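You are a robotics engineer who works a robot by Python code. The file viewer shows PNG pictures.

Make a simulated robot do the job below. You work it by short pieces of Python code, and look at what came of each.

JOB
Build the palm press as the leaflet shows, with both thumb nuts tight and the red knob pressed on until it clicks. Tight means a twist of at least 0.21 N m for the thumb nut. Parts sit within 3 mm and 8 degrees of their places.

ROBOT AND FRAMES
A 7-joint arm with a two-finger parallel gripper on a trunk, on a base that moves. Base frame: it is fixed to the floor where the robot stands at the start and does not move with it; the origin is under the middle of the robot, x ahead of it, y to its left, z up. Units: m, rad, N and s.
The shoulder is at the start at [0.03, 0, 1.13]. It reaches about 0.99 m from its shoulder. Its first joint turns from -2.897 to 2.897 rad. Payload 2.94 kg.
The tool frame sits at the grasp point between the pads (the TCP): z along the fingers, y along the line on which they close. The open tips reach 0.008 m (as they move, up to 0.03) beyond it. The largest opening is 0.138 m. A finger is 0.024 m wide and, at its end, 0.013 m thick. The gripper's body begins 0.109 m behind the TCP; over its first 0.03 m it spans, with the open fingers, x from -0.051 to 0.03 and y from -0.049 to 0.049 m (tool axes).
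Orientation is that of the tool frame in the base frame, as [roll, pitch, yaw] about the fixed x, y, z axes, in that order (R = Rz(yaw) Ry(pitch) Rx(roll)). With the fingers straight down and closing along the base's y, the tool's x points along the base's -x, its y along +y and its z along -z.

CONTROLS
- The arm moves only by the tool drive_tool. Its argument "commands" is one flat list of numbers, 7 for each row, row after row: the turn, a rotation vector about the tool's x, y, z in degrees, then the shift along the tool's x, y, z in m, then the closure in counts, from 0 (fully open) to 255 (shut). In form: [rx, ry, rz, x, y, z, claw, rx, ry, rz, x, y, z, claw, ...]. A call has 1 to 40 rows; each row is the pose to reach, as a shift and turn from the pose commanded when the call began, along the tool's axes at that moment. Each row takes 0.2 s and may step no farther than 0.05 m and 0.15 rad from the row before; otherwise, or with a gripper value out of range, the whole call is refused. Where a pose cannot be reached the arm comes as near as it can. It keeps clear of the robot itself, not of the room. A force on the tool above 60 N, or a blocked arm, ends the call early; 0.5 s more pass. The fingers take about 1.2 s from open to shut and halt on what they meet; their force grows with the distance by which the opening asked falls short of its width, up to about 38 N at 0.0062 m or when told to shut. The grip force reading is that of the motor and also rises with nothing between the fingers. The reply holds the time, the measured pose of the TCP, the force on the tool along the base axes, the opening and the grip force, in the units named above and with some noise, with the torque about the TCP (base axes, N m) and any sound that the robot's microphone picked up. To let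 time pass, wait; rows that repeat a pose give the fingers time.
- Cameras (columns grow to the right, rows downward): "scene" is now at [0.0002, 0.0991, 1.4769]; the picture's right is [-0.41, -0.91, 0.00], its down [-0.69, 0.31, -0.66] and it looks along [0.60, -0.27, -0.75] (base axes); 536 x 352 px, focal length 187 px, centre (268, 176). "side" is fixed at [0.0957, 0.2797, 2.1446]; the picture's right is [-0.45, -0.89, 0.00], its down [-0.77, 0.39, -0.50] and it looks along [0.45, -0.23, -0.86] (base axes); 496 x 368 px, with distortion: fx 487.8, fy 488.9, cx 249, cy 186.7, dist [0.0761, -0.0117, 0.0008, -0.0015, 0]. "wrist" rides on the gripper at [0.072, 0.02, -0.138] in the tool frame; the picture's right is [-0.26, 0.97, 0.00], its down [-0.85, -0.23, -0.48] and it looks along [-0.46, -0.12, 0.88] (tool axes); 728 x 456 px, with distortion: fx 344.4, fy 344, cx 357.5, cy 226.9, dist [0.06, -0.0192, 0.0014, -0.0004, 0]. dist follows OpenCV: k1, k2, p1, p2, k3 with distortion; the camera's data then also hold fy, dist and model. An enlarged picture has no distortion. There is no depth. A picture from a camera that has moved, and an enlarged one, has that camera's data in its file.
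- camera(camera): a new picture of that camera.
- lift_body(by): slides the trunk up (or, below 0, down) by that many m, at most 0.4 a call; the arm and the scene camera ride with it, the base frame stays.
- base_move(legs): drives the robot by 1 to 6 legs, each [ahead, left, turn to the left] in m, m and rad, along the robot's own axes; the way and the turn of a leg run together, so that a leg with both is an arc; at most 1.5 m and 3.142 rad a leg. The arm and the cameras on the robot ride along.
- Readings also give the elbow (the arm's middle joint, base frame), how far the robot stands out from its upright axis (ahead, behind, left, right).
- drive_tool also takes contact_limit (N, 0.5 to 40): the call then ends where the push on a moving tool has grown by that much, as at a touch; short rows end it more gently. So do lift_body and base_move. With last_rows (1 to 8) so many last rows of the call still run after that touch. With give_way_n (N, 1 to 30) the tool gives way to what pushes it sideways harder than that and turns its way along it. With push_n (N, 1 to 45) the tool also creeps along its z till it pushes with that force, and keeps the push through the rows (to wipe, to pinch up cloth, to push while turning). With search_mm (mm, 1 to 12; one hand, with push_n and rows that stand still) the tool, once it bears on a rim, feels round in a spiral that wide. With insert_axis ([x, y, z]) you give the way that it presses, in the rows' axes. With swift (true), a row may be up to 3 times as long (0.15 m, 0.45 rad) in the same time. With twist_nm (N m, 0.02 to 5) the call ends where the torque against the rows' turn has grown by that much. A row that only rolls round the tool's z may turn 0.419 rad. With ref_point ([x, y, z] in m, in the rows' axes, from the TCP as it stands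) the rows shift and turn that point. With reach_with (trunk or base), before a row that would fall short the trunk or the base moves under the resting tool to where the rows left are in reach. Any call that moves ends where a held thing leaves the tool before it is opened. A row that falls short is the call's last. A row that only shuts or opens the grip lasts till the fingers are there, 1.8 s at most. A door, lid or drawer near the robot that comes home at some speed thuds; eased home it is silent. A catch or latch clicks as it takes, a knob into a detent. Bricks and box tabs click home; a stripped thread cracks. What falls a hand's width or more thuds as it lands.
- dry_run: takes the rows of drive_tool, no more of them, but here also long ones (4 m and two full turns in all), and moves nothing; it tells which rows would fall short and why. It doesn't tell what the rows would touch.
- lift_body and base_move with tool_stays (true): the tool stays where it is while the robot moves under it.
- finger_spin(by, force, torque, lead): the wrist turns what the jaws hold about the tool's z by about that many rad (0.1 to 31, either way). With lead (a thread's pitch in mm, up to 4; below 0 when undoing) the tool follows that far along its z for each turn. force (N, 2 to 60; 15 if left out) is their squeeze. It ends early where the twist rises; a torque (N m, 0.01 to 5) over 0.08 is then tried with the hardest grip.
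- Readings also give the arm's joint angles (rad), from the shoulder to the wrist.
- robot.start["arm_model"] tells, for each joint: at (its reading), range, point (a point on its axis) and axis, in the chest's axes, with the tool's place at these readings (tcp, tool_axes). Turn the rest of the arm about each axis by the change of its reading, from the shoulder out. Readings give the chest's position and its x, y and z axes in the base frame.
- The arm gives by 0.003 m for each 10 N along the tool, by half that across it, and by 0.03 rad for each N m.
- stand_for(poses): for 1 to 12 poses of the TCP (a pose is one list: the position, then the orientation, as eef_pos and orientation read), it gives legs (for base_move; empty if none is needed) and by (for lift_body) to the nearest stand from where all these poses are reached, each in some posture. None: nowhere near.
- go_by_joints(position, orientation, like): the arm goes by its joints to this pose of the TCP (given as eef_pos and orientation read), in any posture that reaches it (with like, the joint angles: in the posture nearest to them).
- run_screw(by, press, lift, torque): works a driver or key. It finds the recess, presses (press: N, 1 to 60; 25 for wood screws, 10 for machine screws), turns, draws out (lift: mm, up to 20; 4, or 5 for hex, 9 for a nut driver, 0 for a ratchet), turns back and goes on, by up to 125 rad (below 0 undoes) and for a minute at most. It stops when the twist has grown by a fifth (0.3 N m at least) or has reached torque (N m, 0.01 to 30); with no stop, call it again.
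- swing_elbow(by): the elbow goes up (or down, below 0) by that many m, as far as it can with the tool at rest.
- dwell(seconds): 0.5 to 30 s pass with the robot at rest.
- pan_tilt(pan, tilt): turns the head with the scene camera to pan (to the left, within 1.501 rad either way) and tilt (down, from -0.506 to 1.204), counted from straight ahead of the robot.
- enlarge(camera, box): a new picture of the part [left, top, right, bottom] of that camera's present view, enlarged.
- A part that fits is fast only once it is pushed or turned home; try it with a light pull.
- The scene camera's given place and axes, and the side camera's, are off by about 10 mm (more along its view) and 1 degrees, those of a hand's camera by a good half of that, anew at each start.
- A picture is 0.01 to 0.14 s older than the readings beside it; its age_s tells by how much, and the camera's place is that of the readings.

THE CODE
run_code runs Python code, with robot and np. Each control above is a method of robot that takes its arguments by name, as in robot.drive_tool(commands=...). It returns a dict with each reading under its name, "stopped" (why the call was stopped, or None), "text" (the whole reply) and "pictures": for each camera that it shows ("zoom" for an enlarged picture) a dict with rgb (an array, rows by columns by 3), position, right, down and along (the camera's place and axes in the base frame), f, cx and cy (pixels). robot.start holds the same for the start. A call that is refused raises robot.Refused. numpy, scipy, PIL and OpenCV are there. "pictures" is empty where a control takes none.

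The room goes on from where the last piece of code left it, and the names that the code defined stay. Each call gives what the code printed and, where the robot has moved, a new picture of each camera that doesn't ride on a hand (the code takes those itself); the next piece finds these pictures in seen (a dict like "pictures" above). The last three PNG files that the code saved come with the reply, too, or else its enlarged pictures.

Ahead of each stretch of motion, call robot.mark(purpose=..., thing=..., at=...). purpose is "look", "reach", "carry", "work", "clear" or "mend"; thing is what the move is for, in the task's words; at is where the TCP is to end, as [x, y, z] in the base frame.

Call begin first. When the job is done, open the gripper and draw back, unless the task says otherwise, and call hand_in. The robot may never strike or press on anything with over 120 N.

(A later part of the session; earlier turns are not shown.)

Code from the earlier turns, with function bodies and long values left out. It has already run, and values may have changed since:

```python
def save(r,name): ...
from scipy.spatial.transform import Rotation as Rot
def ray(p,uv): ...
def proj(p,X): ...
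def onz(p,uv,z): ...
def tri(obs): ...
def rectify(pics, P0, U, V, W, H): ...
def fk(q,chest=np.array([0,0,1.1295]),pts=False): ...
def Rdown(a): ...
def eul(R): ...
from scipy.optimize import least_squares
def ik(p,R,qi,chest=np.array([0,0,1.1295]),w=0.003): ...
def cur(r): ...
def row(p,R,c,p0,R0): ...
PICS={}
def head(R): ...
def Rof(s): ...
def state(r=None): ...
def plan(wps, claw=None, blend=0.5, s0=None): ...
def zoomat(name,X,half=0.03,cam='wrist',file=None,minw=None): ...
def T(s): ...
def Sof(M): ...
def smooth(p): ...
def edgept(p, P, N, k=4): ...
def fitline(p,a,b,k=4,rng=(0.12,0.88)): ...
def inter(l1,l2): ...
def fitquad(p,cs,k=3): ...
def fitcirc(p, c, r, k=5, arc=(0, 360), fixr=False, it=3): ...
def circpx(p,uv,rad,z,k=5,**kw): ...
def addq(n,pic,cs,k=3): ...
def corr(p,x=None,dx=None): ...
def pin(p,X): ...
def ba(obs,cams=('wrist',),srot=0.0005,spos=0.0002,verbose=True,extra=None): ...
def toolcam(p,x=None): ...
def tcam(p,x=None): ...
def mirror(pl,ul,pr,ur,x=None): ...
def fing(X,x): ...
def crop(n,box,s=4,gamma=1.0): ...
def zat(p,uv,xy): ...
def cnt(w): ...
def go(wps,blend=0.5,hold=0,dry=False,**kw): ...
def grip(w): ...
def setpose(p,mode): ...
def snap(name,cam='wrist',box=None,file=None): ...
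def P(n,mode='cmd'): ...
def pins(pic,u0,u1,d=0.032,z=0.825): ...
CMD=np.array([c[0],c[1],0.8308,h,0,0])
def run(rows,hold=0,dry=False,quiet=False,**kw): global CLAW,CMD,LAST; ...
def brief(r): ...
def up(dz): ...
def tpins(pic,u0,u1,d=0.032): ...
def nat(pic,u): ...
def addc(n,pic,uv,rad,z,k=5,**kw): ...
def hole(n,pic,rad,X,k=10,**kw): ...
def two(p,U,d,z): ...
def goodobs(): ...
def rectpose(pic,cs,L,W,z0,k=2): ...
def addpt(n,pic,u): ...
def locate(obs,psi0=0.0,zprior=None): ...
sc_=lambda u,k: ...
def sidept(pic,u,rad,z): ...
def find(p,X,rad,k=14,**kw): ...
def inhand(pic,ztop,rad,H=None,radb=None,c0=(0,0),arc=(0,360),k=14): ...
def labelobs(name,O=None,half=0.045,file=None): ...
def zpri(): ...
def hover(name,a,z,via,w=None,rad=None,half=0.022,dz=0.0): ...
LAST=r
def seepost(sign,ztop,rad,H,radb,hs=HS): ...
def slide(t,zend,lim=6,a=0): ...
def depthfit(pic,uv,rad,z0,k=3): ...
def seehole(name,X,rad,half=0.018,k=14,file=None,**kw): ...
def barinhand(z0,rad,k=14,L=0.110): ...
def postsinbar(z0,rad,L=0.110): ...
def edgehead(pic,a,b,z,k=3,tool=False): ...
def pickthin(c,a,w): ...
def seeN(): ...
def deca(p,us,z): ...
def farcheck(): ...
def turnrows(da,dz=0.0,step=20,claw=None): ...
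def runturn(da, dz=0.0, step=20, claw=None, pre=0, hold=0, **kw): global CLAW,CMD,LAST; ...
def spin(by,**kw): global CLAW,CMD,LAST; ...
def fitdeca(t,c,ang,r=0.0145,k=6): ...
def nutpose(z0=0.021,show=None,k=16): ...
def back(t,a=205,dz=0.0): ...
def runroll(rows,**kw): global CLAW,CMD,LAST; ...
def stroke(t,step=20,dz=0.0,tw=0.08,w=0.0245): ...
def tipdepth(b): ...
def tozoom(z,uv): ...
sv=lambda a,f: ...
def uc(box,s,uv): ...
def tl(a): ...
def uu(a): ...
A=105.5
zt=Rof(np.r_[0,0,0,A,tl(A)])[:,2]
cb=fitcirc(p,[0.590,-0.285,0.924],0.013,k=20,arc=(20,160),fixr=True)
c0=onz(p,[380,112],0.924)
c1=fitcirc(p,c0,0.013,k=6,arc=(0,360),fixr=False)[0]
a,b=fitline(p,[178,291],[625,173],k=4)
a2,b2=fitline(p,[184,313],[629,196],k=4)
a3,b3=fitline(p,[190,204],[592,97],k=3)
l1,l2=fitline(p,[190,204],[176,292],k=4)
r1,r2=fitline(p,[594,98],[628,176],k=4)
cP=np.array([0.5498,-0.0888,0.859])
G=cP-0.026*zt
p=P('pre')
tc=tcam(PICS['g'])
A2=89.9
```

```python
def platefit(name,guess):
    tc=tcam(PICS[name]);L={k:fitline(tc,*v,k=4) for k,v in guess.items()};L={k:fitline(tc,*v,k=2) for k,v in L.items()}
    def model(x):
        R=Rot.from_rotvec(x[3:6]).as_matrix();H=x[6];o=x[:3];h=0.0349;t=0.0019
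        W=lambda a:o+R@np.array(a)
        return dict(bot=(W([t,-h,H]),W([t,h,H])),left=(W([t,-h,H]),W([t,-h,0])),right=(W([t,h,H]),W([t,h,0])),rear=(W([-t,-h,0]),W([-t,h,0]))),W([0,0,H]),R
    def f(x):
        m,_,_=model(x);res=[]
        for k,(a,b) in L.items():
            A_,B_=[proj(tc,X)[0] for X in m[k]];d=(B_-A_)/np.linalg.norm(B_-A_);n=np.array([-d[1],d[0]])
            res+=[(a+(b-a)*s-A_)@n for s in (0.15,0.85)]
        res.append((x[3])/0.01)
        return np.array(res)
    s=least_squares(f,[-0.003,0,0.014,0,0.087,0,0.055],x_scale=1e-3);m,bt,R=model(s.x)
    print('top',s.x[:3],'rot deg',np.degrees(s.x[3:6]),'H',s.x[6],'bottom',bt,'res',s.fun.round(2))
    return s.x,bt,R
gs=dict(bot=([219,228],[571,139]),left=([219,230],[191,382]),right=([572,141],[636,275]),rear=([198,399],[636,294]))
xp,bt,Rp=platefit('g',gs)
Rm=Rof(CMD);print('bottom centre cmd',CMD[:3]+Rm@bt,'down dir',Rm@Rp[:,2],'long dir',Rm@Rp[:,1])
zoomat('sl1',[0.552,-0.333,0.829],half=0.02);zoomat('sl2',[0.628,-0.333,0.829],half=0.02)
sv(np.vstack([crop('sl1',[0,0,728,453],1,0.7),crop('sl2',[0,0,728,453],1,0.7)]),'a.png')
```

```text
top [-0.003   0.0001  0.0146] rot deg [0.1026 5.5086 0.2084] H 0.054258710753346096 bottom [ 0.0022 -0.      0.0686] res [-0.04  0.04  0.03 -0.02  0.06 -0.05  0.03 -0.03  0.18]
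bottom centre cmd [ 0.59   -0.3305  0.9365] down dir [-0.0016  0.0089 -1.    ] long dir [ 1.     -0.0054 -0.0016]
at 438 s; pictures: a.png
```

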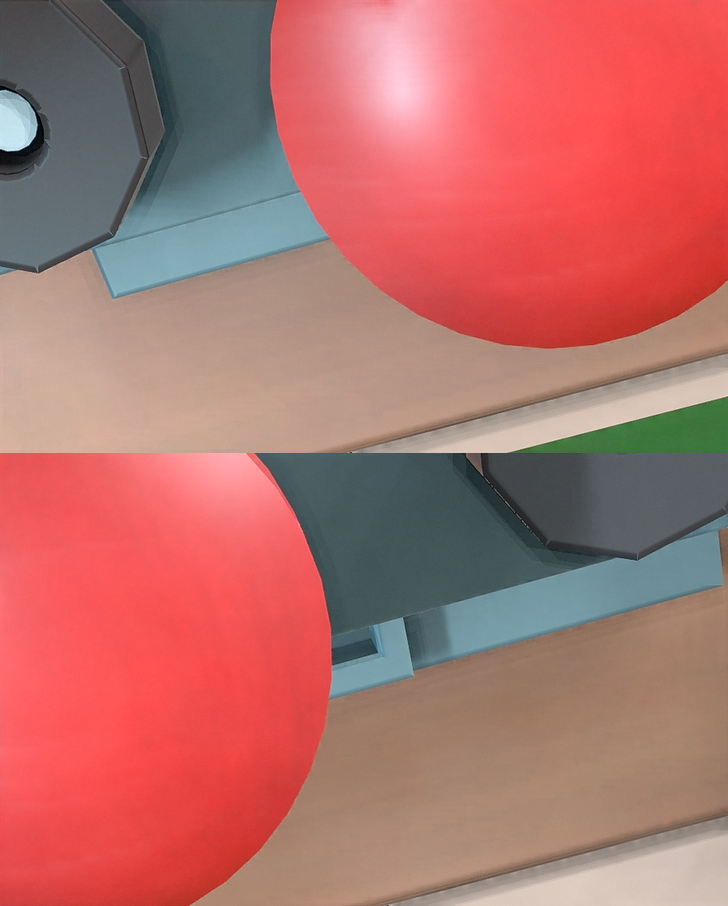

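```python
p=P('sl2');q=P('sl1')
print('block corner',onz(p,[414,223],0.829),'chamfer',onz(p,[385,204],0.829),'inner',onz(p,[378,199],0.8283))
b1=onz(q,[113,298],0.819);b2=onz(p,[722,133],0.819);print('base rear corners',b1,b2,(b1+b2)/2,np.degrees(np.arctan2((b2-b1)[1],(b2-b1)[0])))
for nm,x in (('n',0.5355),('f',0.6455)):
    zoomat('post'+nm,[x,-0.285,0.933],half=0.02)
    q=P('post'+nm);print(nm,fitcirc(q,[x,-0.285,0.931],0.003,k=10,fixr=True))
print(state()-CMD)
sv(crop('sl2',[300,130,460,260],5,0.7),'a.png')
```

```text
block corner [ 0.6305 -0.3332  0.829 ] chamfer [ 0.6269 -0.3294  0.829 ] inner [ 0.6261 -0.3287  0.8283]
base rear corners [ 0.5033 -0.335   0.819 ] [ 0.6781 -0.3354  0.819 ] [ 0.5907 -0.3352  0.819 ] -0.1274717430802812
n (array([ 0.5354, -0.2835,  0.931 ]), 0.003, np.float64(1.0))
f (array([ 0.6454, -0.2843,  0.931 ]), 0.003, np.float64(0.2638888888888889))
[-0.0019 -0.001   0.0013  0.0632  0.0013 -0.0037]
at 438 s; pictures: a.png
```

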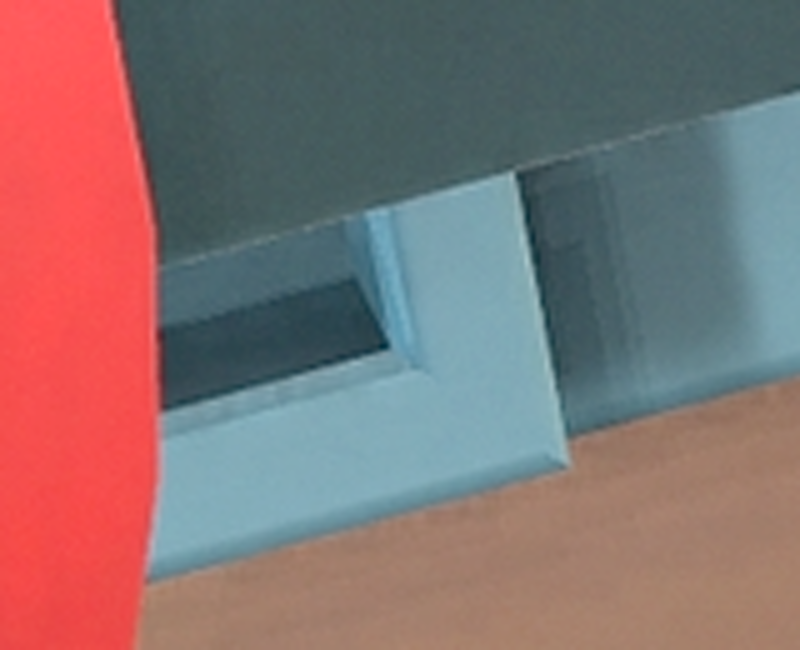

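```python
A3=90.1
robot.mark(purpose='carry',thing='green guard plate',at=[0.5903,-0.3242,0.8875])
go([([0.5903,-0.3250,0.935],A3,0.08,None,tl(A3)),([0.5903,-0.3242,0.903],A3,0.045,None,tl(A3))],blend=0.5)
snap('w68','wrist',file='a.png')
for nm,x in (('n',0.5355),('f',0.6455)):
    zoomat('post'+nm,[x,-0.285,0.933],half=0.02)
    q=P('post'+nm);print(nm,find(q,[x,-0.2848,0.931],0.003,k=14))
sv(np.vstack([crop('postn',[0,0,728,453],1,0.7),crop('postf',[0,0,728,453],1,0.7)]),'b.png')
print([l for l in LAST['text'].split('\n') if 'stands' in l or 'robot x' in l])
```

```text
t 440.3 p [ 0.5893 -0.3239  0.9033] a 89.96 tilt [-0.088 -0.004] F [0.1, -0.3, -0.2] M [0.0, 0.0, -0.04] w 0.0701 gf 22.0
    err [-0.001   0.0003  0.0003 -0.1366 -0.0007 -0.0034]
n (array([ 0.5343, -0.2845,  0.931 ]), np.float64(0.002958671400359956), np.float64(0.6111111111111112))
f (array([ 0.6446, -0.2846,  0.931 ]), np.float64(0.00296866715510245), np.float64(0.7916666666666666))
['robot x, y, heading: [-0.0038, 0.0021, 0.001]', 'stands out: [0.646, 0.283, 0.283, 0.364]']
at 440 s; pictures: scene, side, a.png, b.png
```

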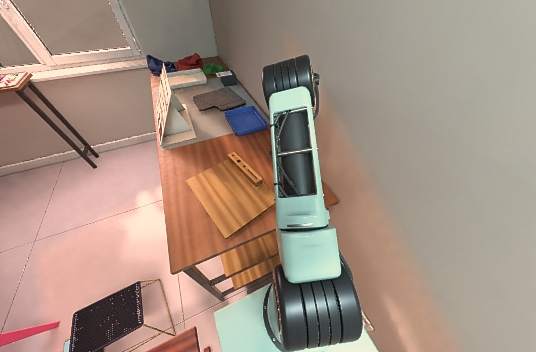

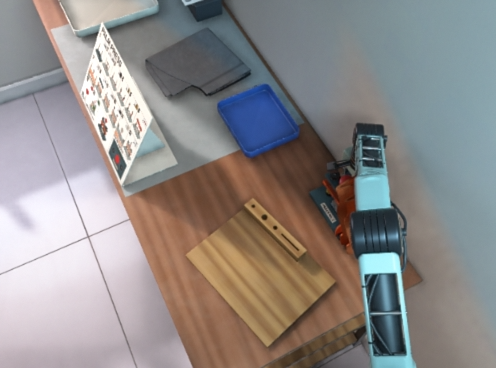

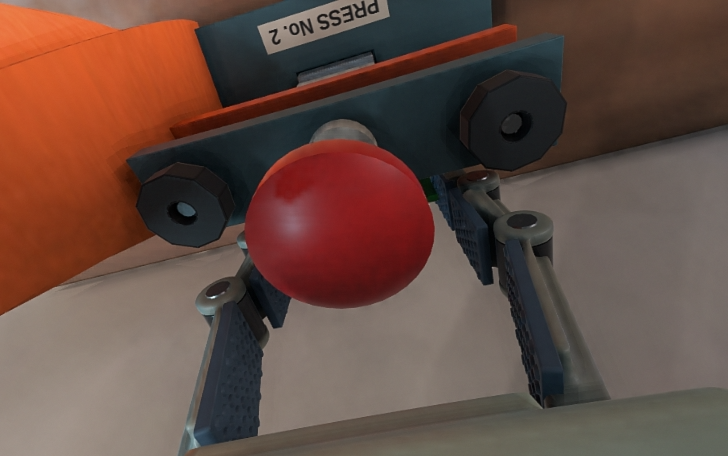

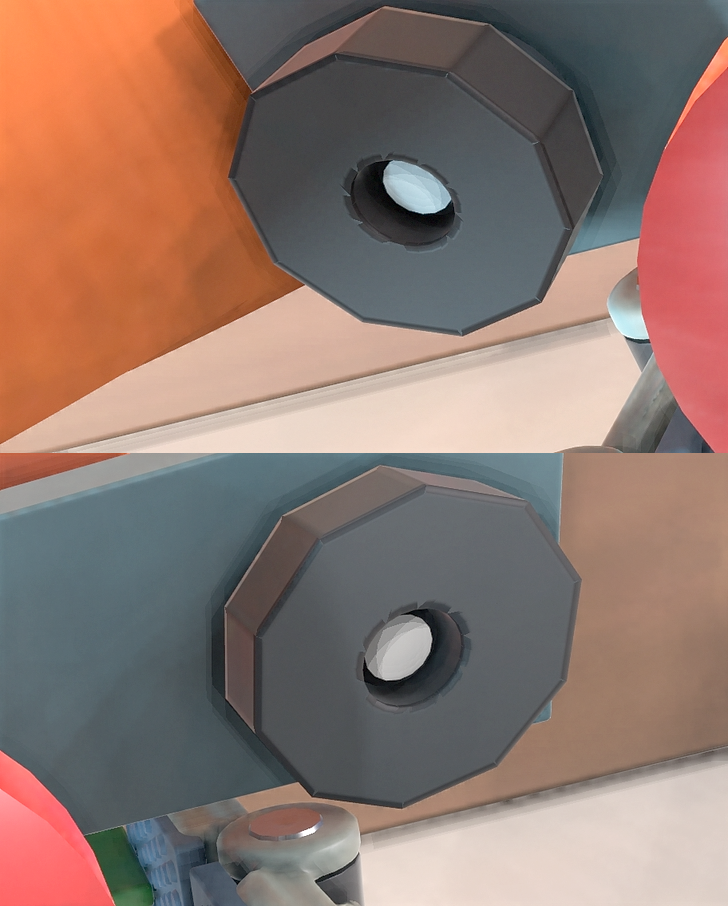

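```python
r=go([([0.5898,-0.3238,0.8995],A3,0.012,None,tl(A3)),([0.5898,-0.3238,0.8845],A3,0.012,None,tl(A3))],blend=0.1,contact_limit=4)
zoomat('g',[0.625,-0.327,0.875],half=0.015,file='b.png')
snap('w69','wrist',file='a.png')
```

```text
t 442.3 p [ 0.5892 -0.325   0.8864] a 89.96 tilt [-0.088 -0.004] F [-1.4, 0.0, 2.4] M [0.02, -0.01, 0.04] w 0.0701 gf 22.3
    err [-0.0006 -0.0012  0.0019 -0.1366 -0.0007 -0.0034]
at 442 s; pictures: scene, side, b.png, a.png
```

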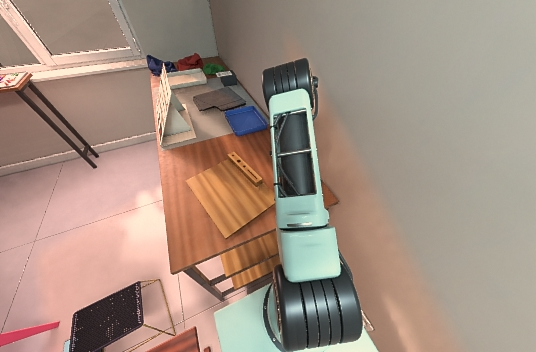

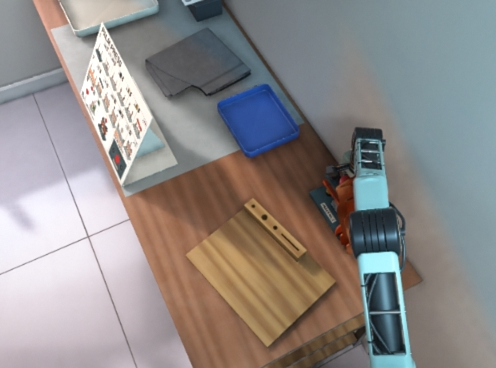

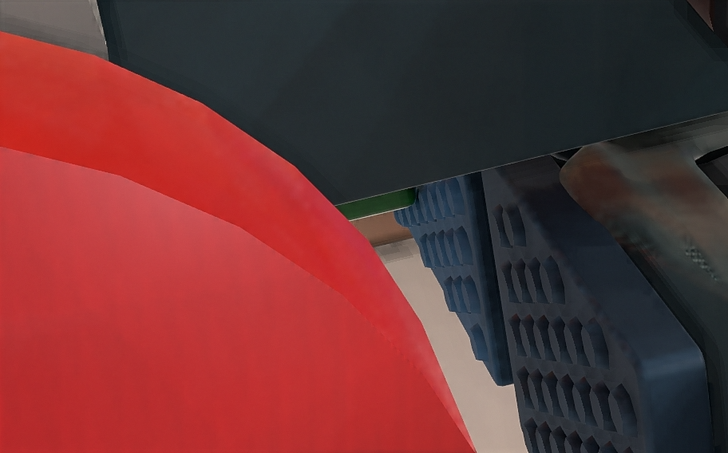

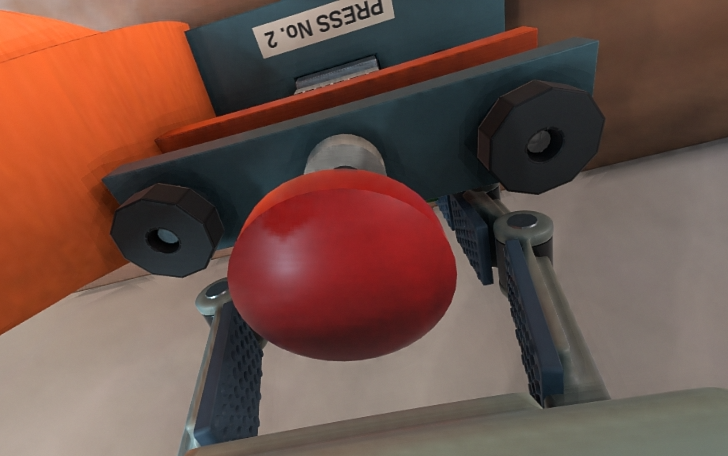

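```python
tc=tcam(PICS['g']);X=xp[:3]+Rp@np.array([-0.0019,0.0349,0]);print(proj(tc,X),proj(tc,xp[:3]+Rp@np.array([-0.0019,0.025,0])),proj(tc,X+[0,0,-0.002]))
print(onz(tc,[415,204],X[2]),X)
```

```text
[[414.0957 204.0829]] [[295.6198 232.2254]] [[419.1372 213.9066]]
[-0.005   0.0351  0.0148] [-0.005   0.035   0.0148]
at 442 s; pictures: none, as the robot has not moved
```

```python
robot.mark(purpose='clear',thing='green guard plate',at=[0.5898,-0.327,1.04])
grip(0.080)
go([([0.5898,-0.3245,0.915],A3,0.06,None,tl(A3)),([0.5898,-0.327,1.04],A3,0.14,None,tl(A3))],blend=0.5)
zoomat('gdone',[0.590,-0.322,0.86],half=0.055,file='b.png')
snap('w70','wrist',file='a.png')
```

```text
t 442.9 p [ 0.589  -0.3244  0.8865] a 89.97 tilt [-0.088 -0.005] F [0.15, 0.11, 1.02] M [0.03, 0.02, -0.02] w 0.0799 gf 0.0
    err [-0.0008 -0.0006  0.002  -0.134  -0.0007 -0.0044]
t 445.3 p [ 0.5894 -0.3271  1.0418] a 89.91 tilt [-0.088 -0.003] F [-0.3, 0.7, -1.0] M [0.02, 0.04, -0.04] w 0.0799 gf 0.1
    err [-0.0004 -0.0001  0.0018 -0.1939 -0.0007 -0.0033]
at 445 s; pictures: scene, side, b.png, a.png
```

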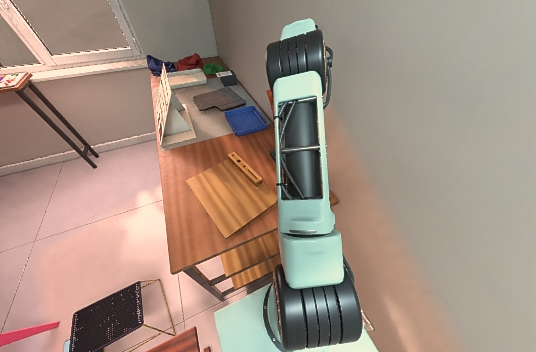

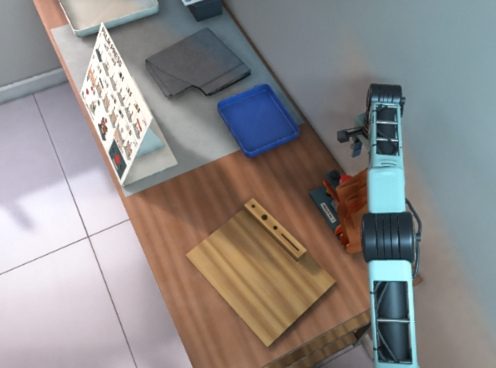

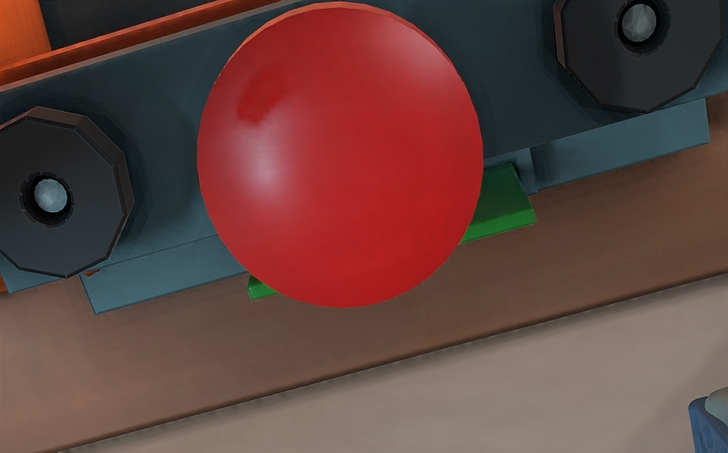

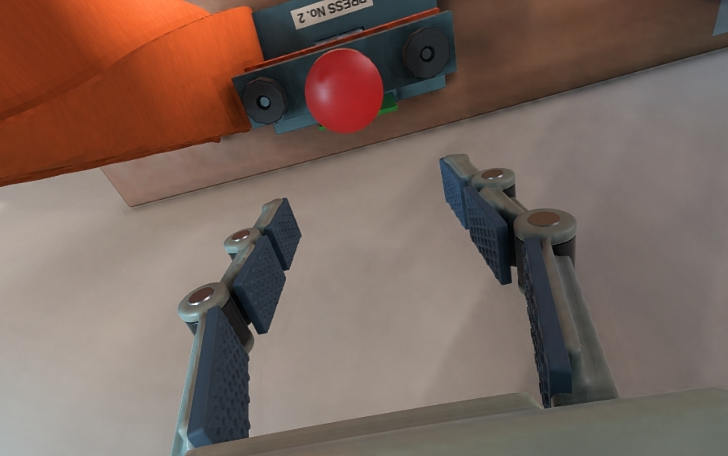

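```python
p=P('gdone')
print('top corners',onz(p,[537,222],0.8725),onz(p,[250,299],0.8725),'foot front',onz(p,[512,163],0.829),'block corner',onz(p,[538,192],0.829))
robot.mark(purpose='clear',thing='palm press',at=[0.60,-0.10,1.05])
go([([0.60,-0.10,1.05],A3,0.2,cnt(0.10),tl(A3))],blend=0.6)
zoomat('final',[0.590,-0.29,0.895],half=0.085,file='b.png')
snap('w71','wrist',file='a.png')
p=P('final');print('knob rim',find(p,[0.5905,-0.285,0.9712],0.022,k=10,arc=(0,180)))
```

```text
top corners [ 0.6251 -0.3281  0.8725] [ 0.555  -0.3274  0.8725] foot front [ 0.6248 -0.3238  0.829 ] block corner [ 0.6299 -0.3328  0.829 ]
t 447.6 p [ 0.6007 -0.0997  1.0507] a 89.90 tilt [-0.088 -0.001] F [-0.6, 0.3, -0.1] M [0.01, 0.01, -0.01] w 0.1001 gf 0.1
    err [ 0.0007  0.0003  0.0007 -0.1989 -0.0007 -0.0013]
knob rim (array([ 0.5899, -0.2845,  0.9712]), np.float64(0.021927162300346487), np.float64(0.8611111111111112))
at 448 s; pictures: scene, side, b.png, a.png
```

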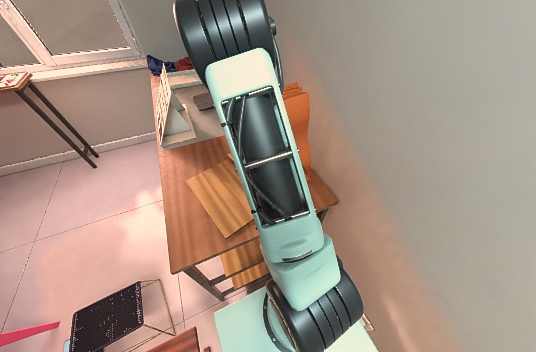

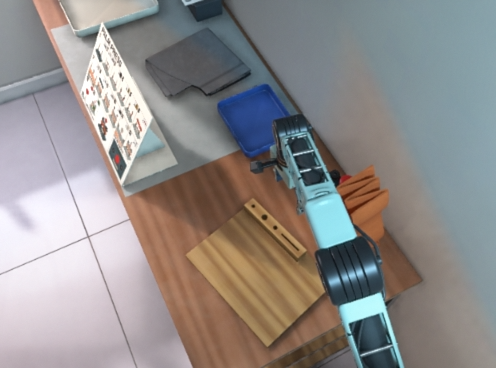

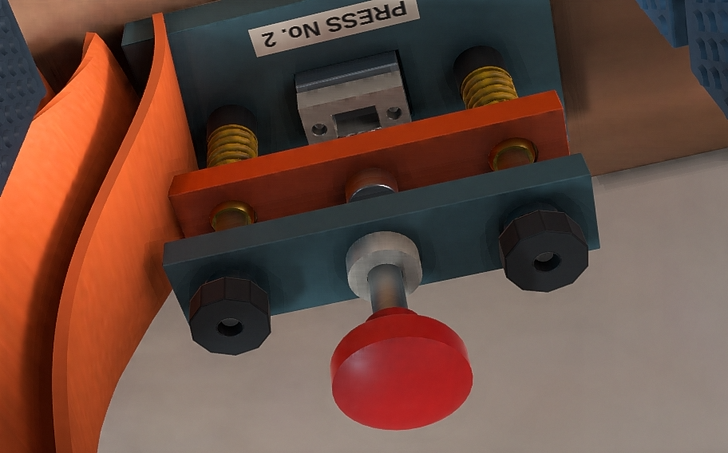

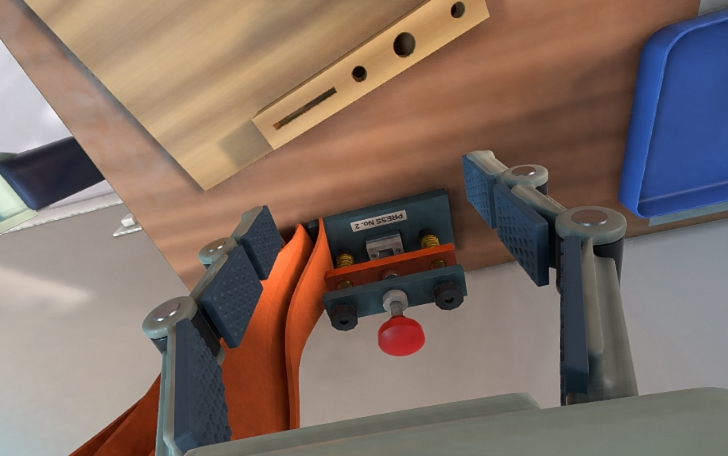

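Request:
hand_in()

```text
Handed in.
```

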